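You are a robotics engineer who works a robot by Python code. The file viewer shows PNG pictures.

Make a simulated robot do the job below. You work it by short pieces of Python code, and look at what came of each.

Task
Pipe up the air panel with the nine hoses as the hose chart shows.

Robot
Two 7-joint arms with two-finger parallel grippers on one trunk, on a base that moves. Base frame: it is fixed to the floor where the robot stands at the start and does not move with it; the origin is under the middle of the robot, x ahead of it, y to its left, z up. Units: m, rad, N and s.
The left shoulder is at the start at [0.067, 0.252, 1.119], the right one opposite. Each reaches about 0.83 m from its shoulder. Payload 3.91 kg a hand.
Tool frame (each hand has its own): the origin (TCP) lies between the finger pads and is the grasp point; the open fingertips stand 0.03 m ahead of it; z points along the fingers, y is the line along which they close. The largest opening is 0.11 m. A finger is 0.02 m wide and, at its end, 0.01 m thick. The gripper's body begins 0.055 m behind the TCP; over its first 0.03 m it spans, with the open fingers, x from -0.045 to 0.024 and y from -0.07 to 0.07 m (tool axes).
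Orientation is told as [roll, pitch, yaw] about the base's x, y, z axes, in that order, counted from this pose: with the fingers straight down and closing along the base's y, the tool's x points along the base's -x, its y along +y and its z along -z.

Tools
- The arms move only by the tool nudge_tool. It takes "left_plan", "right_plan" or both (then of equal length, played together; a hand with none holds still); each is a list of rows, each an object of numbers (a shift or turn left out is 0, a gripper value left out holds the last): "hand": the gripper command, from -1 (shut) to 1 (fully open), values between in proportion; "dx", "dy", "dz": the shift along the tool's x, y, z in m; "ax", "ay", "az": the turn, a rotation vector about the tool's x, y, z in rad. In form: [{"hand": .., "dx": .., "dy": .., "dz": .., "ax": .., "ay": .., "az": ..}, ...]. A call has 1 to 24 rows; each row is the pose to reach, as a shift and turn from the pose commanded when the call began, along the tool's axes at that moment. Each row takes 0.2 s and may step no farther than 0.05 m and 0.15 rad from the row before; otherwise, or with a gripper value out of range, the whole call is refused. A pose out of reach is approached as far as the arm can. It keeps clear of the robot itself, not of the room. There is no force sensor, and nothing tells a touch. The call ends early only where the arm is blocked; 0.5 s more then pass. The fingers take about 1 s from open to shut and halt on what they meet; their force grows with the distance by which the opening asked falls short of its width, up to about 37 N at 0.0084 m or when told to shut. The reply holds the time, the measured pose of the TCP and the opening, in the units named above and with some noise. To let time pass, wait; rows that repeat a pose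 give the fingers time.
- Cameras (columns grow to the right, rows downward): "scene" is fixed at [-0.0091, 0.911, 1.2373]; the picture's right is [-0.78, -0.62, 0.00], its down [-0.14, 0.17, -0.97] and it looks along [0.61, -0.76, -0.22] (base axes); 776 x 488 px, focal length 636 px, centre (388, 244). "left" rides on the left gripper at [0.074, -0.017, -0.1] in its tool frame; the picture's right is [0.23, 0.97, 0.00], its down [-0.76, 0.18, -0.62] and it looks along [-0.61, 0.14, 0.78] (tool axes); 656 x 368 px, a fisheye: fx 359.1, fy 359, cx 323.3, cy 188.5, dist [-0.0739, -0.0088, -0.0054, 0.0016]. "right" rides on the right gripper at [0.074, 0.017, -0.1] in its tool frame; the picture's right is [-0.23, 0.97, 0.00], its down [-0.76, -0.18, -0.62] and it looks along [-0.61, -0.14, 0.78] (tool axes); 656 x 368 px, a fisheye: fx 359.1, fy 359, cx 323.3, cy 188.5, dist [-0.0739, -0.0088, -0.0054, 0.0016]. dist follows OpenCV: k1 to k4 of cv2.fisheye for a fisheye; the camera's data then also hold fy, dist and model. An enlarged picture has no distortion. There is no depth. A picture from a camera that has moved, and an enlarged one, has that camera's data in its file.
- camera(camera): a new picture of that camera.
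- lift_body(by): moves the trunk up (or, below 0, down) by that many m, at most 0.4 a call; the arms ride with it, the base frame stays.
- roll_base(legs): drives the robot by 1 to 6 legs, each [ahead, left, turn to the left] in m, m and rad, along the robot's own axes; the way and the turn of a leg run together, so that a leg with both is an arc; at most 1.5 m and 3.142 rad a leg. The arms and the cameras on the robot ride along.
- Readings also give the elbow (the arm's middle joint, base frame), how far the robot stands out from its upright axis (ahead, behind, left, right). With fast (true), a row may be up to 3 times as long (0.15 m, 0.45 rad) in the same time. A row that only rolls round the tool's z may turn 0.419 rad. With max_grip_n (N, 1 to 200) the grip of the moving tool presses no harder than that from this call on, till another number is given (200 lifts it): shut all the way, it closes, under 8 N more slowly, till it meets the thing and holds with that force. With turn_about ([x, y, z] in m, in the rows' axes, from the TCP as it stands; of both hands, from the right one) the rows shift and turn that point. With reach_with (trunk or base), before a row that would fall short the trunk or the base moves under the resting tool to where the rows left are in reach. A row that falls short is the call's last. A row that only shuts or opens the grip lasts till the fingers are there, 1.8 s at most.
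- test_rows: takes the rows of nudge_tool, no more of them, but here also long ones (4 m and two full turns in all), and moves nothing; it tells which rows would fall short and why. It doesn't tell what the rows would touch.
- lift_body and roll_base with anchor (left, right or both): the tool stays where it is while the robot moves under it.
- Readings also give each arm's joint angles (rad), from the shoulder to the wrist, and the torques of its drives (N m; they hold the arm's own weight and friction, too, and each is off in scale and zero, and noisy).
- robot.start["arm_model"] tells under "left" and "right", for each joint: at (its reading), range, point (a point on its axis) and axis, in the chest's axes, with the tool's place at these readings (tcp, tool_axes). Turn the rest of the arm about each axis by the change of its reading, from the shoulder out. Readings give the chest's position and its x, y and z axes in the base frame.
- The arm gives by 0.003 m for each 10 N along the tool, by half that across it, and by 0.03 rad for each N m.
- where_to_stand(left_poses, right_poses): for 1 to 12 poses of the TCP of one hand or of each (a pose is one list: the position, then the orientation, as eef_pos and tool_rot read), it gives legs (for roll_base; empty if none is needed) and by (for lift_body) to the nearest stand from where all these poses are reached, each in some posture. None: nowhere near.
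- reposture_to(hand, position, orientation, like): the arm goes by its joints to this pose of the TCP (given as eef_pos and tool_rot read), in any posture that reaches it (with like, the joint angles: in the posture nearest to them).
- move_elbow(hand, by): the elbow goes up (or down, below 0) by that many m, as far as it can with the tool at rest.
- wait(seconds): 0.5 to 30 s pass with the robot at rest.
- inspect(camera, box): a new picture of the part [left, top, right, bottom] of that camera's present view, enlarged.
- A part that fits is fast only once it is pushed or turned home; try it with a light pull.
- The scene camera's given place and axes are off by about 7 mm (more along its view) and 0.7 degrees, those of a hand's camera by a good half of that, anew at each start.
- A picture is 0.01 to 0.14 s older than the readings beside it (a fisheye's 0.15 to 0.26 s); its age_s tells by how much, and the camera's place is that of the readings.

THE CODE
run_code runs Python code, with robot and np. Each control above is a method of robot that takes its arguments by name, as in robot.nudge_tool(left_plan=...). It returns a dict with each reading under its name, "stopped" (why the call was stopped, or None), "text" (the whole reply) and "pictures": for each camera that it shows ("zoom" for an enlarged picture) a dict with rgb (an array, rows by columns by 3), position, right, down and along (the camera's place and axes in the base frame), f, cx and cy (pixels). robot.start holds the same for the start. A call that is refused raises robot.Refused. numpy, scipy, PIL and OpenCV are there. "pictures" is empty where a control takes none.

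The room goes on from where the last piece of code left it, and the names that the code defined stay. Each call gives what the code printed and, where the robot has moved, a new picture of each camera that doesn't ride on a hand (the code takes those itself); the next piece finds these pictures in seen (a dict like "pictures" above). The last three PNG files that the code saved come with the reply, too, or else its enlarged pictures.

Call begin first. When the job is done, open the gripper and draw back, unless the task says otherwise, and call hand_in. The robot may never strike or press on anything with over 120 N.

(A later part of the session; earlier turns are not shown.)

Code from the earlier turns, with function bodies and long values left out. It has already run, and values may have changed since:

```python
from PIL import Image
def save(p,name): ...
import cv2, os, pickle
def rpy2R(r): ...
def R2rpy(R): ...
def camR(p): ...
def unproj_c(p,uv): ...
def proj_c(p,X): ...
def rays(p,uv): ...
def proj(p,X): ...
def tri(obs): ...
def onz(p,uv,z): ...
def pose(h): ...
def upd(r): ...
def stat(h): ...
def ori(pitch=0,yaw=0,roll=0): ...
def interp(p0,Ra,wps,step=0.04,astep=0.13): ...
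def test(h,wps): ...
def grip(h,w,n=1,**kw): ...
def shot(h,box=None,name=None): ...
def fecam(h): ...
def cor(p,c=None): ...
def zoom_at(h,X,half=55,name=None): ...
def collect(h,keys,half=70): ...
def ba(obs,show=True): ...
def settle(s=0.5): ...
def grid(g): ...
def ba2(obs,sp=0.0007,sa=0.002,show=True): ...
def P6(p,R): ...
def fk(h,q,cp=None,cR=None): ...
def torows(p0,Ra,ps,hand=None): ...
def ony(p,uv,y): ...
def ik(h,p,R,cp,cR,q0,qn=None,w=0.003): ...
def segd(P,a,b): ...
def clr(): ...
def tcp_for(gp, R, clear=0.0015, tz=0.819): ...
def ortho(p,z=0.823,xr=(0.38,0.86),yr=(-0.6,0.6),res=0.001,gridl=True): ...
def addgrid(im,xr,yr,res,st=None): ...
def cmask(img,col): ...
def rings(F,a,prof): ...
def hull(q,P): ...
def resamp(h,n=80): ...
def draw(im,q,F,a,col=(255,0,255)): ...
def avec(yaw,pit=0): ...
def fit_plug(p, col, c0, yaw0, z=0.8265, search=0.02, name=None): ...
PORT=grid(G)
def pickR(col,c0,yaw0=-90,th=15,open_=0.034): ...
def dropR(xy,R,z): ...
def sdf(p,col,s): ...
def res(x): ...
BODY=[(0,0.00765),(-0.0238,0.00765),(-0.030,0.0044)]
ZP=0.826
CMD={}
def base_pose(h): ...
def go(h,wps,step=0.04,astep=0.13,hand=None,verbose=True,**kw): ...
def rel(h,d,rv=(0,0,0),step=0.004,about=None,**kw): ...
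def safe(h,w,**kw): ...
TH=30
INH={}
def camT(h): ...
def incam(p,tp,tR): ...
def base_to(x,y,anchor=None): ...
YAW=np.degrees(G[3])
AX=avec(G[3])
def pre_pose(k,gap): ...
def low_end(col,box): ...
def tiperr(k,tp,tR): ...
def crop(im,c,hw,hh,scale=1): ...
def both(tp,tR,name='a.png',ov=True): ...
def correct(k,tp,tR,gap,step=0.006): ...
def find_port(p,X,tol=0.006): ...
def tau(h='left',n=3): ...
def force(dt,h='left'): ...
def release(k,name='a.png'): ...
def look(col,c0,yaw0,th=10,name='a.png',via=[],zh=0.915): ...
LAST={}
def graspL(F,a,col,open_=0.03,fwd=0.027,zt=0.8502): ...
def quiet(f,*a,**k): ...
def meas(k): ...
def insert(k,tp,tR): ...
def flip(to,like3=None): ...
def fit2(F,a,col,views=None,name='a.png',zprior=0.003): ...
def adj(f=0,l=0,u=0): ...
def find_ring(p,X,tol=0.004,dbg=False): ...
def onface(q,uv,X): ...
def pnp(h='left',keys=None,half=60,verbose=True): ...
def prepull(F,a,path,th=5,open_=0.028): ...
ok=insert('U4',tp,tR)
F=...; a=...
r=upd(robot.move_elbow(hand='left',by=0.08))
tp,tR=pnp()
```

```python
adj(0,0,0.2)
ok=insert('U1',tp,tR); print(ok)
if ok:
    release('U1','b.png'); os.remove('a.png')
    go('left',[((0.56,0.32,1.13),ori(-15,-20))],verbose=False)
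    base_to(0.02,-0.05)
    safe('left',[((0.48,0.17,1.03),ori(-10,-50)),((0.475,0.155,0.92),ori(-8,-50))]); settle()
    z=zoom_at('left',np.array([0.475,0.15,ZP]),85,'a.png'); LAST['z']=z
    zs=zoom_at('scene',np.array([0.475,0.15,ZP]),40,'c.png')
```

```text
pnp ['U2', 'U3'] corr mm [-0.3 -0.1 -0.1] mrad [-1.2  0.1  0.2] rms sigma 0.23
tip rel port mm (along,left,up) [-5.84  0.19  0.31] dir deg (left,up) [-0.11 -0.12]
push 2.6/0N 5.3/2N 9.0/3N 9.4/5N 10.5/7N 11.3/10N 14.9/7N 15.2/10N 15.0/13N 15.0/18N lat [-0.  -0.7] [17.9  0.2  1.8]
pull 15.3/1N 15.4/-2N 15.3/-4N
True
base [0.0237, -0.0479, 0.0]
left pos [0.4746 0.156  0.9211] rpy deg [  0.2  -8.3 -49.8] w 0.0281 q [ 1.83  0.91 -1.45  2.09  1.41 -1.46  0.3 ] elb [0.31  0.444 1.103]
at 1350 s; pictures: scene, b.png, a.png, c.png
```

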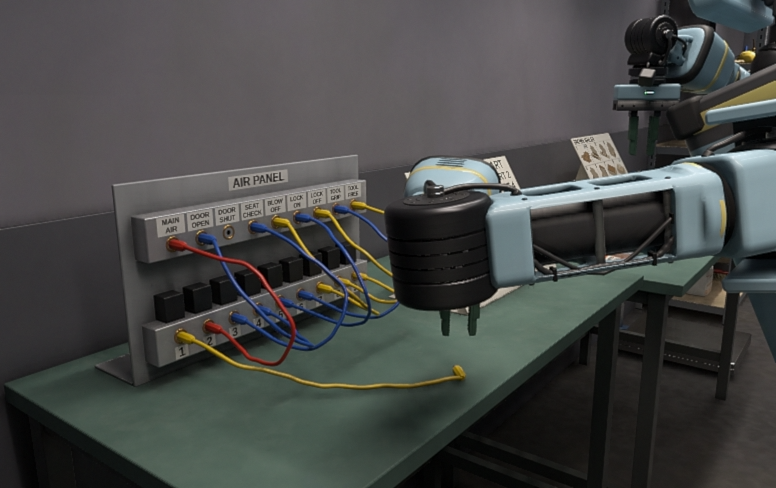

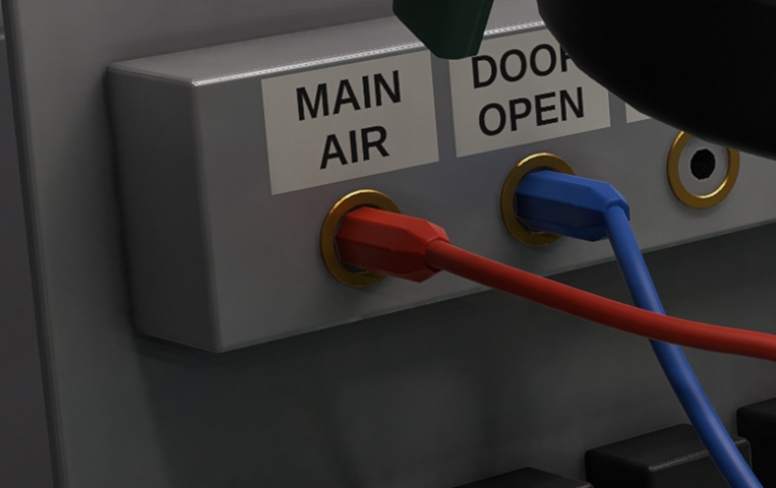

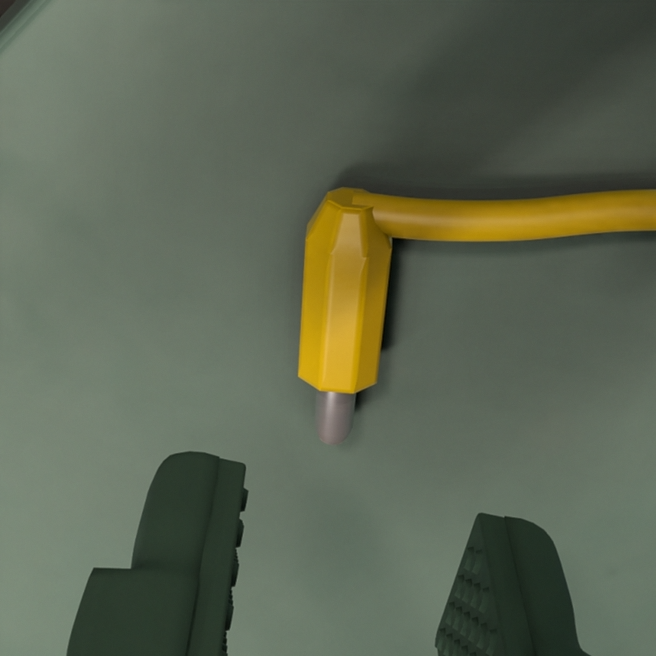

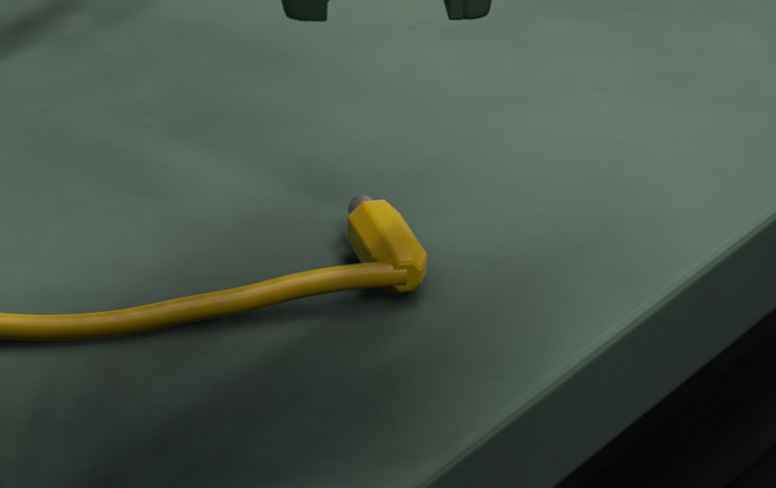

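```python
F,a=fit_plug(z,'y',(0.478,0.148),np.radians(-48),z=ZP)
J=F-0.03*a; hd=onz(cor(z),[(650,210)],0.822)[0]-J; print(J,np.degrees(np.arctan2(-hd[1],-hd[0])))
y0=np.degrees(np.arctan2(a[1],a[0])); R=ori(-5,y0); T=tcp_for(F-a*0.009,R,0.0015); d=np.linalg.norm((T-J)[:2])
if safe('left',[(T+[0,0,0.025],R)],step=0.02,verbose=False) and go('left',[(T,R)],step=0.009):
    print(grip('left',0,max_grip_n=20))
    w=[(T+[0,0,0.008],R)]
    for i,yw in enumerate(np.linspace(y0,-130,5)[1:]):
        q_=J+avec(np.radians(yw))*d+np.array([0.003,0,0])*(i+1); w.append(((q_[0],q_[1],T[2]+0.008),ori(-5,yw)))
    if safe('left',w,step=0.01,astep=0.08):
        p,R=w[-1]; go('left',[((p[0],p[1],T[2]+0.0005),R)],step=0.008,verbose=False); grip('left',0.03)
        go('left',[((p[0],p[1],0.90),R)],step=0.025,verbose=False)
        F,a=look('y',(p[0],p[1]),-128); stat('left')
```

```text
plug centre [0.4746 0.1533] yaw -42.4 rms mm 0.75
[0.4621 0.1648 0.826 ] -130.51472091707254
left pos [0.4758 0.1527 0.8526] rpy deg [ -0.1  -5.1 -42.5] w 0.0281 q [ 1.74  0.86 -1.54  2.02  1.28 -1.4   0.44] elb [0.319 0.437 1.076]
0.0129
left pos [0.4628 0.1495 0.8602] rpy deg [   0.1   -5.  -129.7] w 0.0129 q [ 1.84  0.84 -1.62  1.99  1.45 -1.41 -1.11] elb [0.329 0.431 1.09 ]
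plug centre [0.462  0.1515] yaw -129.8 rms mm 0.26
left pos [0.4615 0.1502 0.9142] rpy deg [  -0.1  -10.  -127.9] w 0.0298 q [ 1.92  0.88 -1.55  2.    1.64 -1.47 -1.13] elb [0.318 0.438 1.115]
at 1362 s; pictures: scene, a.png
```

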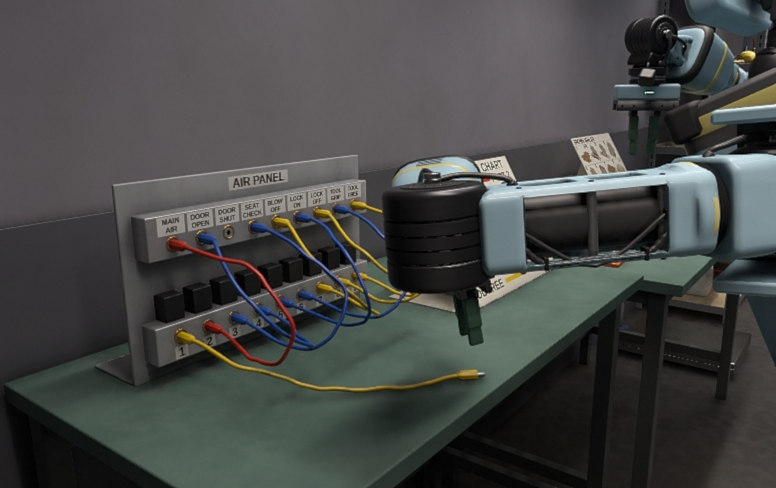

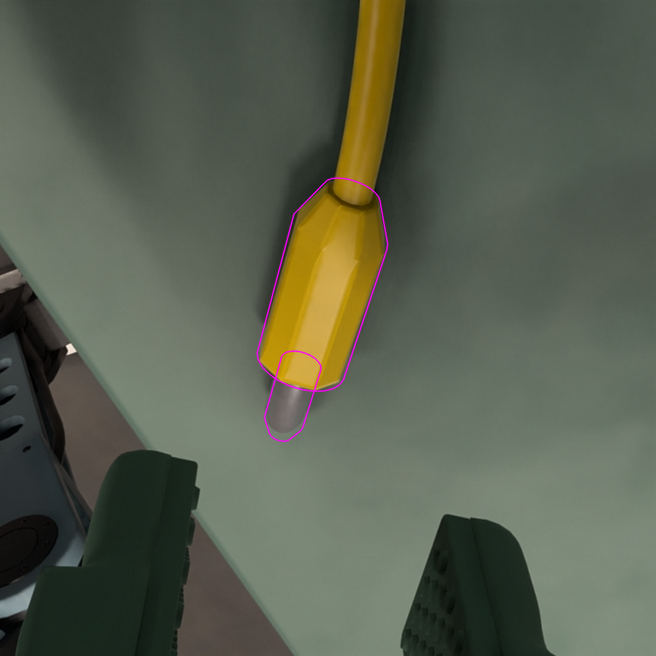

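```python
F2,a2=fit2(F,a,'y',name='b.png')
if abs(a2[2])<0.06 and graspL(F,a,'y',open_=0.028,fwd=0.028):
    p,R=CMD['left']; T,Rp=pre_pose('U3',0.055)
    w=[(p+[0.004,0.004,0.03],R),((0.485,0.19,0.93),ori(-30,-100)),((0.50,0.22,1.01),ori(-30,-62)),((0.55,0.27,1.08),ori(-30,-25)),((0.63,0.305,1.085),ori(-30,-5))]
    if safe('left',w,step=0.015,astep=0.06):
        base_to(0.07,0.0,'left'); r=upd(robot.move_elbow(hand='left',by=0.06)); CMD.clear(); safe('left',[(T,Rp)],step=0.015)
        settle(); tp,tR=pnp(); e,an=tiperr('U3',tp,tR); z,zs=both(tp,tR); shot('left',name='l.png')
```

```text
3D centre [0.4621 0.1516 0.8263] yaw -129.2 pitch -3.7 off 3.0 rms 0.27
at 1362 s; pictures: b.png
```

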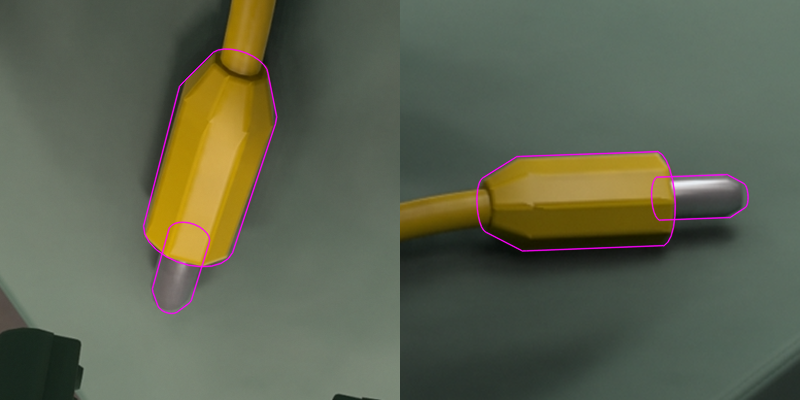

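```python
if graspL(F,a,'y',open_=0.028,fwd=0.029):
    INH['a']=ori(-TH).T@avec(0,np.radians(-3.7)); adj(-0.7,0,0)
    p,R=CMD['left']; Rp=ori(-33.7,YAW); T=PORT['U3']-AX*(0.0148+0.055)-Rp@INH['F']
    w=[(p+[0.004,0.004,0.03],R),((0.485,0.19,0.93),ori(-30,-100)),((0.50,0.22,1.01),ori(-30,-62)),((0.55,0.27,1.08),ori(-32,-25)),((0.63,0.305,1.085),ori(-33,-5))]
    if safe('left',w,step=0.015,astep=0.06):
        base_to(0.07,0.0,'left'); r=upd(robot.move_elbow(hand='left',by=0.06)); CMD.clear(); safe('left',[(T,Rp)],step=0.015)
        settle(); tp,tR=pnp(); e,an=tiperr('U3',tp,tR); z,zs=both(tp,tR); shot('left',name='l.png')
```

```text
width 0.0127
left pos [0.4715 0.164  0.8514] rpy deg [   0.   -29.9 -129.8] w 0.0127 q [ 1.71  0.89 -1.5   1.72  1.87 -1.37 -1.52] elb [0.306 0.443 1.067]
left pos [0.631  0.3047 1.0849] rpy deg [  0.3 -32.8  -5.4] w 0.0127 q [ 2.13  1.05 -1.39  1.71  1.34 -1.34  0.58] elb [0.279 0.476 1.166]
base [0.0699, -0.001, -0.002]
left pos [0.6973 0.3117 1.0522] rpy deg [  0.3 -33.7   1.4] w 0.0127 q [ 2.06  0.92 -1.4   1.7   1.18 -1.35  0.82] elb [0.357 0.499 1.153]
pnp ['U4', 'U5', 'U1', 'U6', 'L3', 'L4'] corr mm [-0.4 -0.3  0.3] mrad [-1.5  1.1 -1.8] rms sigma 0.54
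tip rel port mm (along,left,up) [-55.93   0.41   0.36] dir deg (left,up) [-0.08 -0.03]
at 1379 s; pictures: scene, a.png, l.png
```

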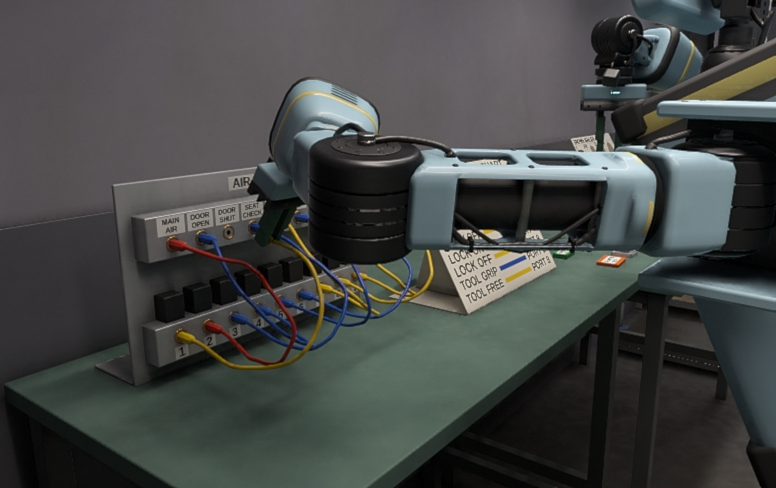

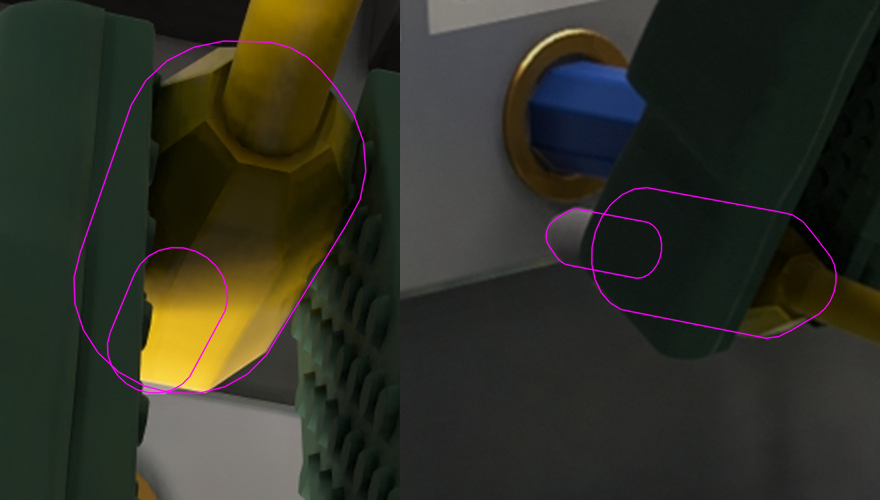

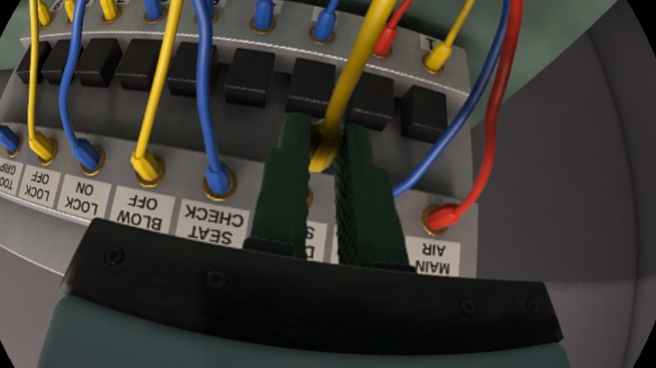

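```python
ok=insert('U3',tp,tR); print(ok)
if ok:
    release('U3','b.png'); os.remove('a.png')
    go('left',[((0.60,0.30,1.16),ori(-25,0))]); r=upd(robot.move_elbow(hand='left',by=0.08)); CMD.clear(); settle()
    shot('left',name='l.png')
```

```text
pnp ['U4', 'U5', 'L1'] corr mm [-0.1  0.  -0.2] mrad [-1.5  0.2  1.1] rms sigma 0.42
tip rel port mm (along,left,up) [-6.62  0.18 -0.04] dir deg (left,up) [-0.02  0.02]
push 2.4/0N 6.5/1N 8.0/4N 9.2/7N 10.0/10N 12.7/7N 14.1/9N 14.2/13N 14.1/17N lat [-0.2 -0.3] [17.4  0.7  3.9]
pull 14.1/2N 14.1/-2N 14.0/-4N
True
left pos [0.5993 0.2992 1.1603] rpy deg [ -0.1 -25.2  -0.1] w 0.0285 q [ 2.24  0.97 -1.25  1.86  1.48 -1.73  0.86] elb [0.336 0.511 1.198]
at 1410 s; pictures: scene, b.png, l.png
```

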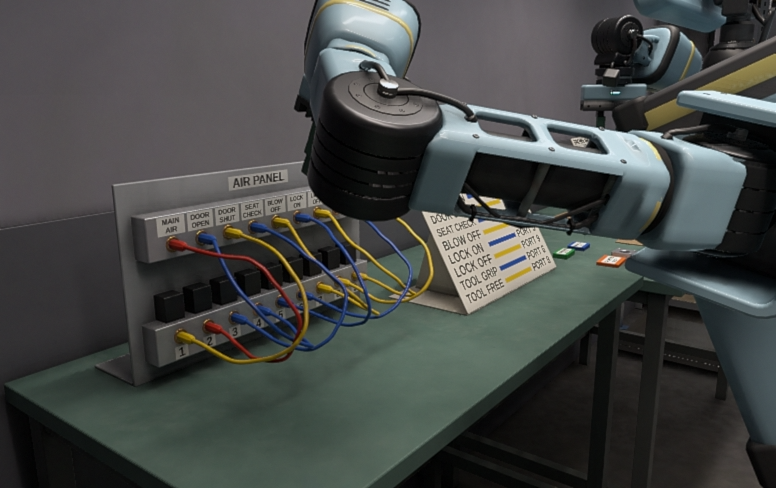

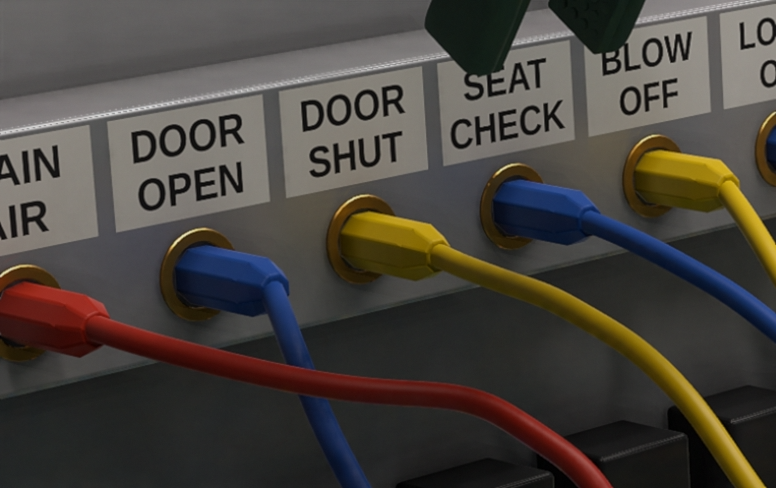

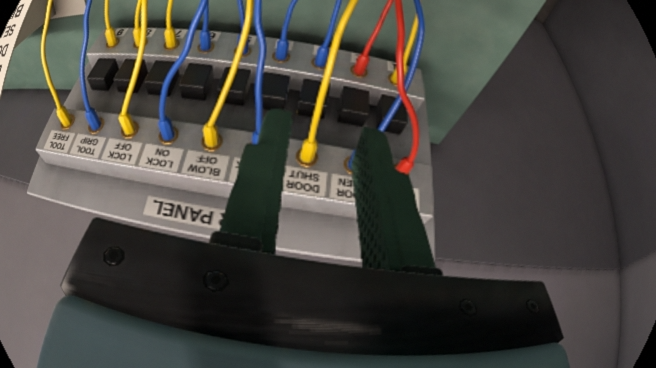

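```python
go('left',[((0.52,0.30,1.26),ori(-25,0))]); grip('left',0.11); grip('right',0.11)
base_to(-0.08,-0.10); settle(3)
tiles=[]
for row in 'UL':
    t=[]
    for i in range(1,10):
        k=row+str(i); zs=zoom_at('scene',PORT[k]-0.012*AX,40); q=cor(zs); Fw=PORT[k]-0.0005*AX
        s=q['f']/((Fw-q['position'])@q['along']); hh=int(0.024*s); c=np.round(proj(q,Fw-0.012*AX)[0]); kk=220/(2*hh)
        im=cv2.resize(crop(np.array(zs['rgb']),c,hh,hh),(220,220),interpolation=cv2.INTER_CUBIC)
        q2=dict(q,f=q['f']*kk,cx=(q['cx']-c[0]+hh)*kk,cy=(q['cy']-c[1]+hh)*kk)
        cv2.polylines(im,[np.round((hull(q2,rings(Fw,AX,BODY))-0.5)*16).astype(np.int32)],True,(255,0,255),1,cv2.LINE_AA,4)
        cv2.putText(im,k,(4,14),0,0.5,(255,255,255),1); t.append(im)
    tiles+=t
Image.fromarray(np.vstack([np.hstack(tiles[i:i+6]) for i in(0,6,12)])).save('a.png')
shot('scene',[395,150,565,320],'b.png'); shot('scene',[110,165,450,385],'c.png')
```

```text
left pos [0.52   0.3025 1.2606] rpy deg [ -0.1 -25.   -0.1] w 0.0285 q [ 2.55  1.   -1.28  1.88  1.74 -1.91  0.92] elb [0.305 0.515 1.254]
base [-0.0762, -0.1036, 0.007]
at 1419 s; pictures: scene, a.png, b.png, c.png
```

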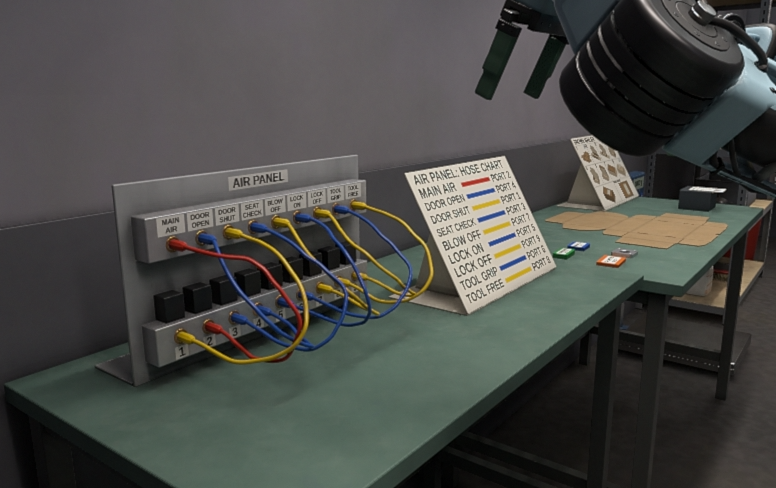

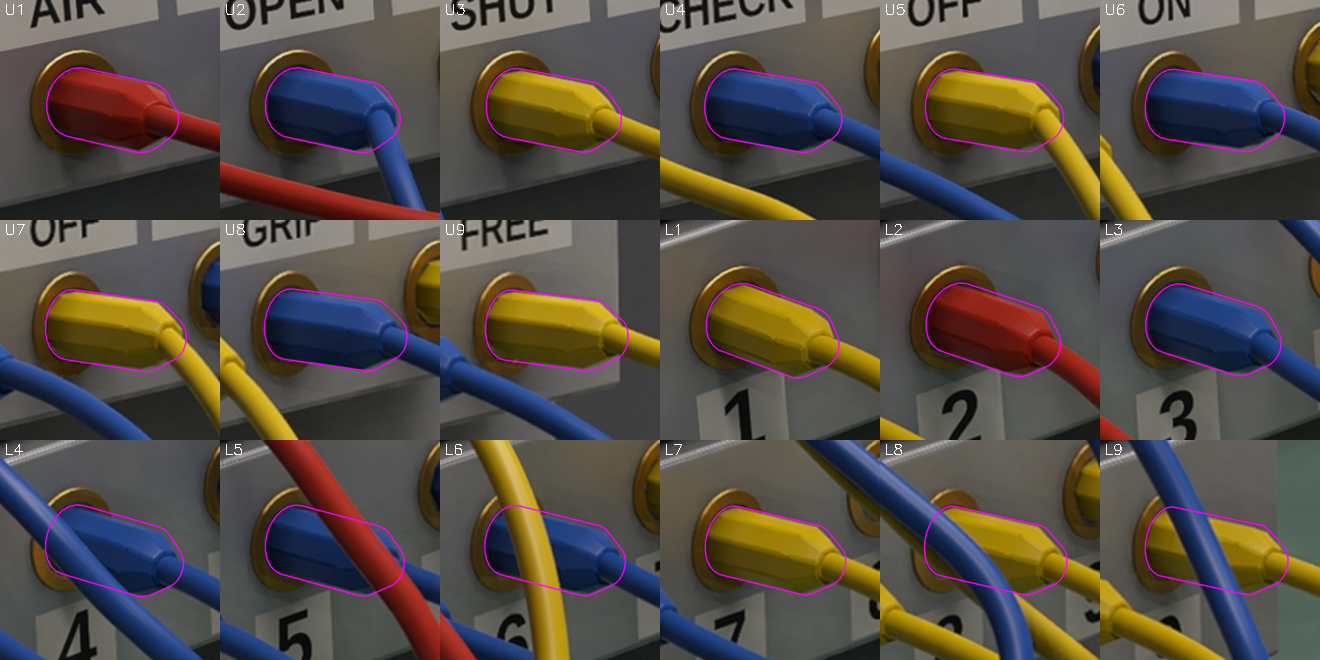

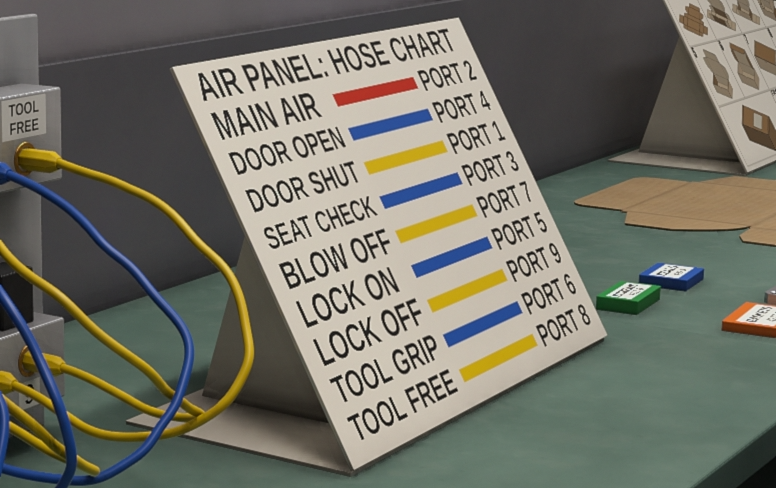

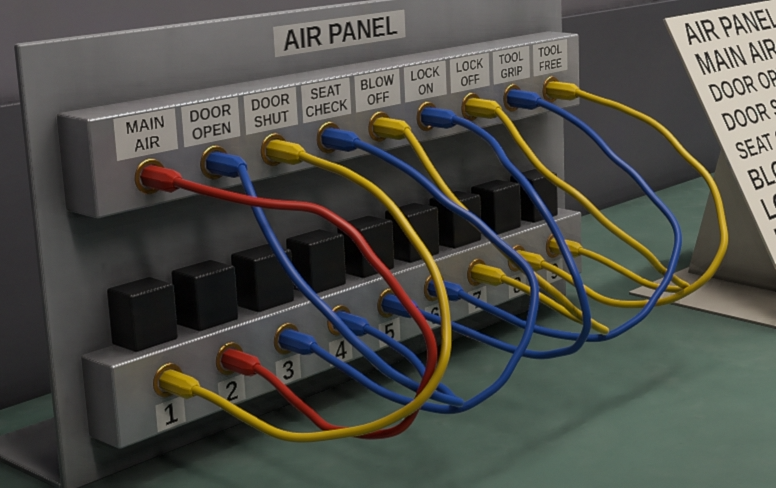

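Request:
hand_in()

```text
Handed in.
```

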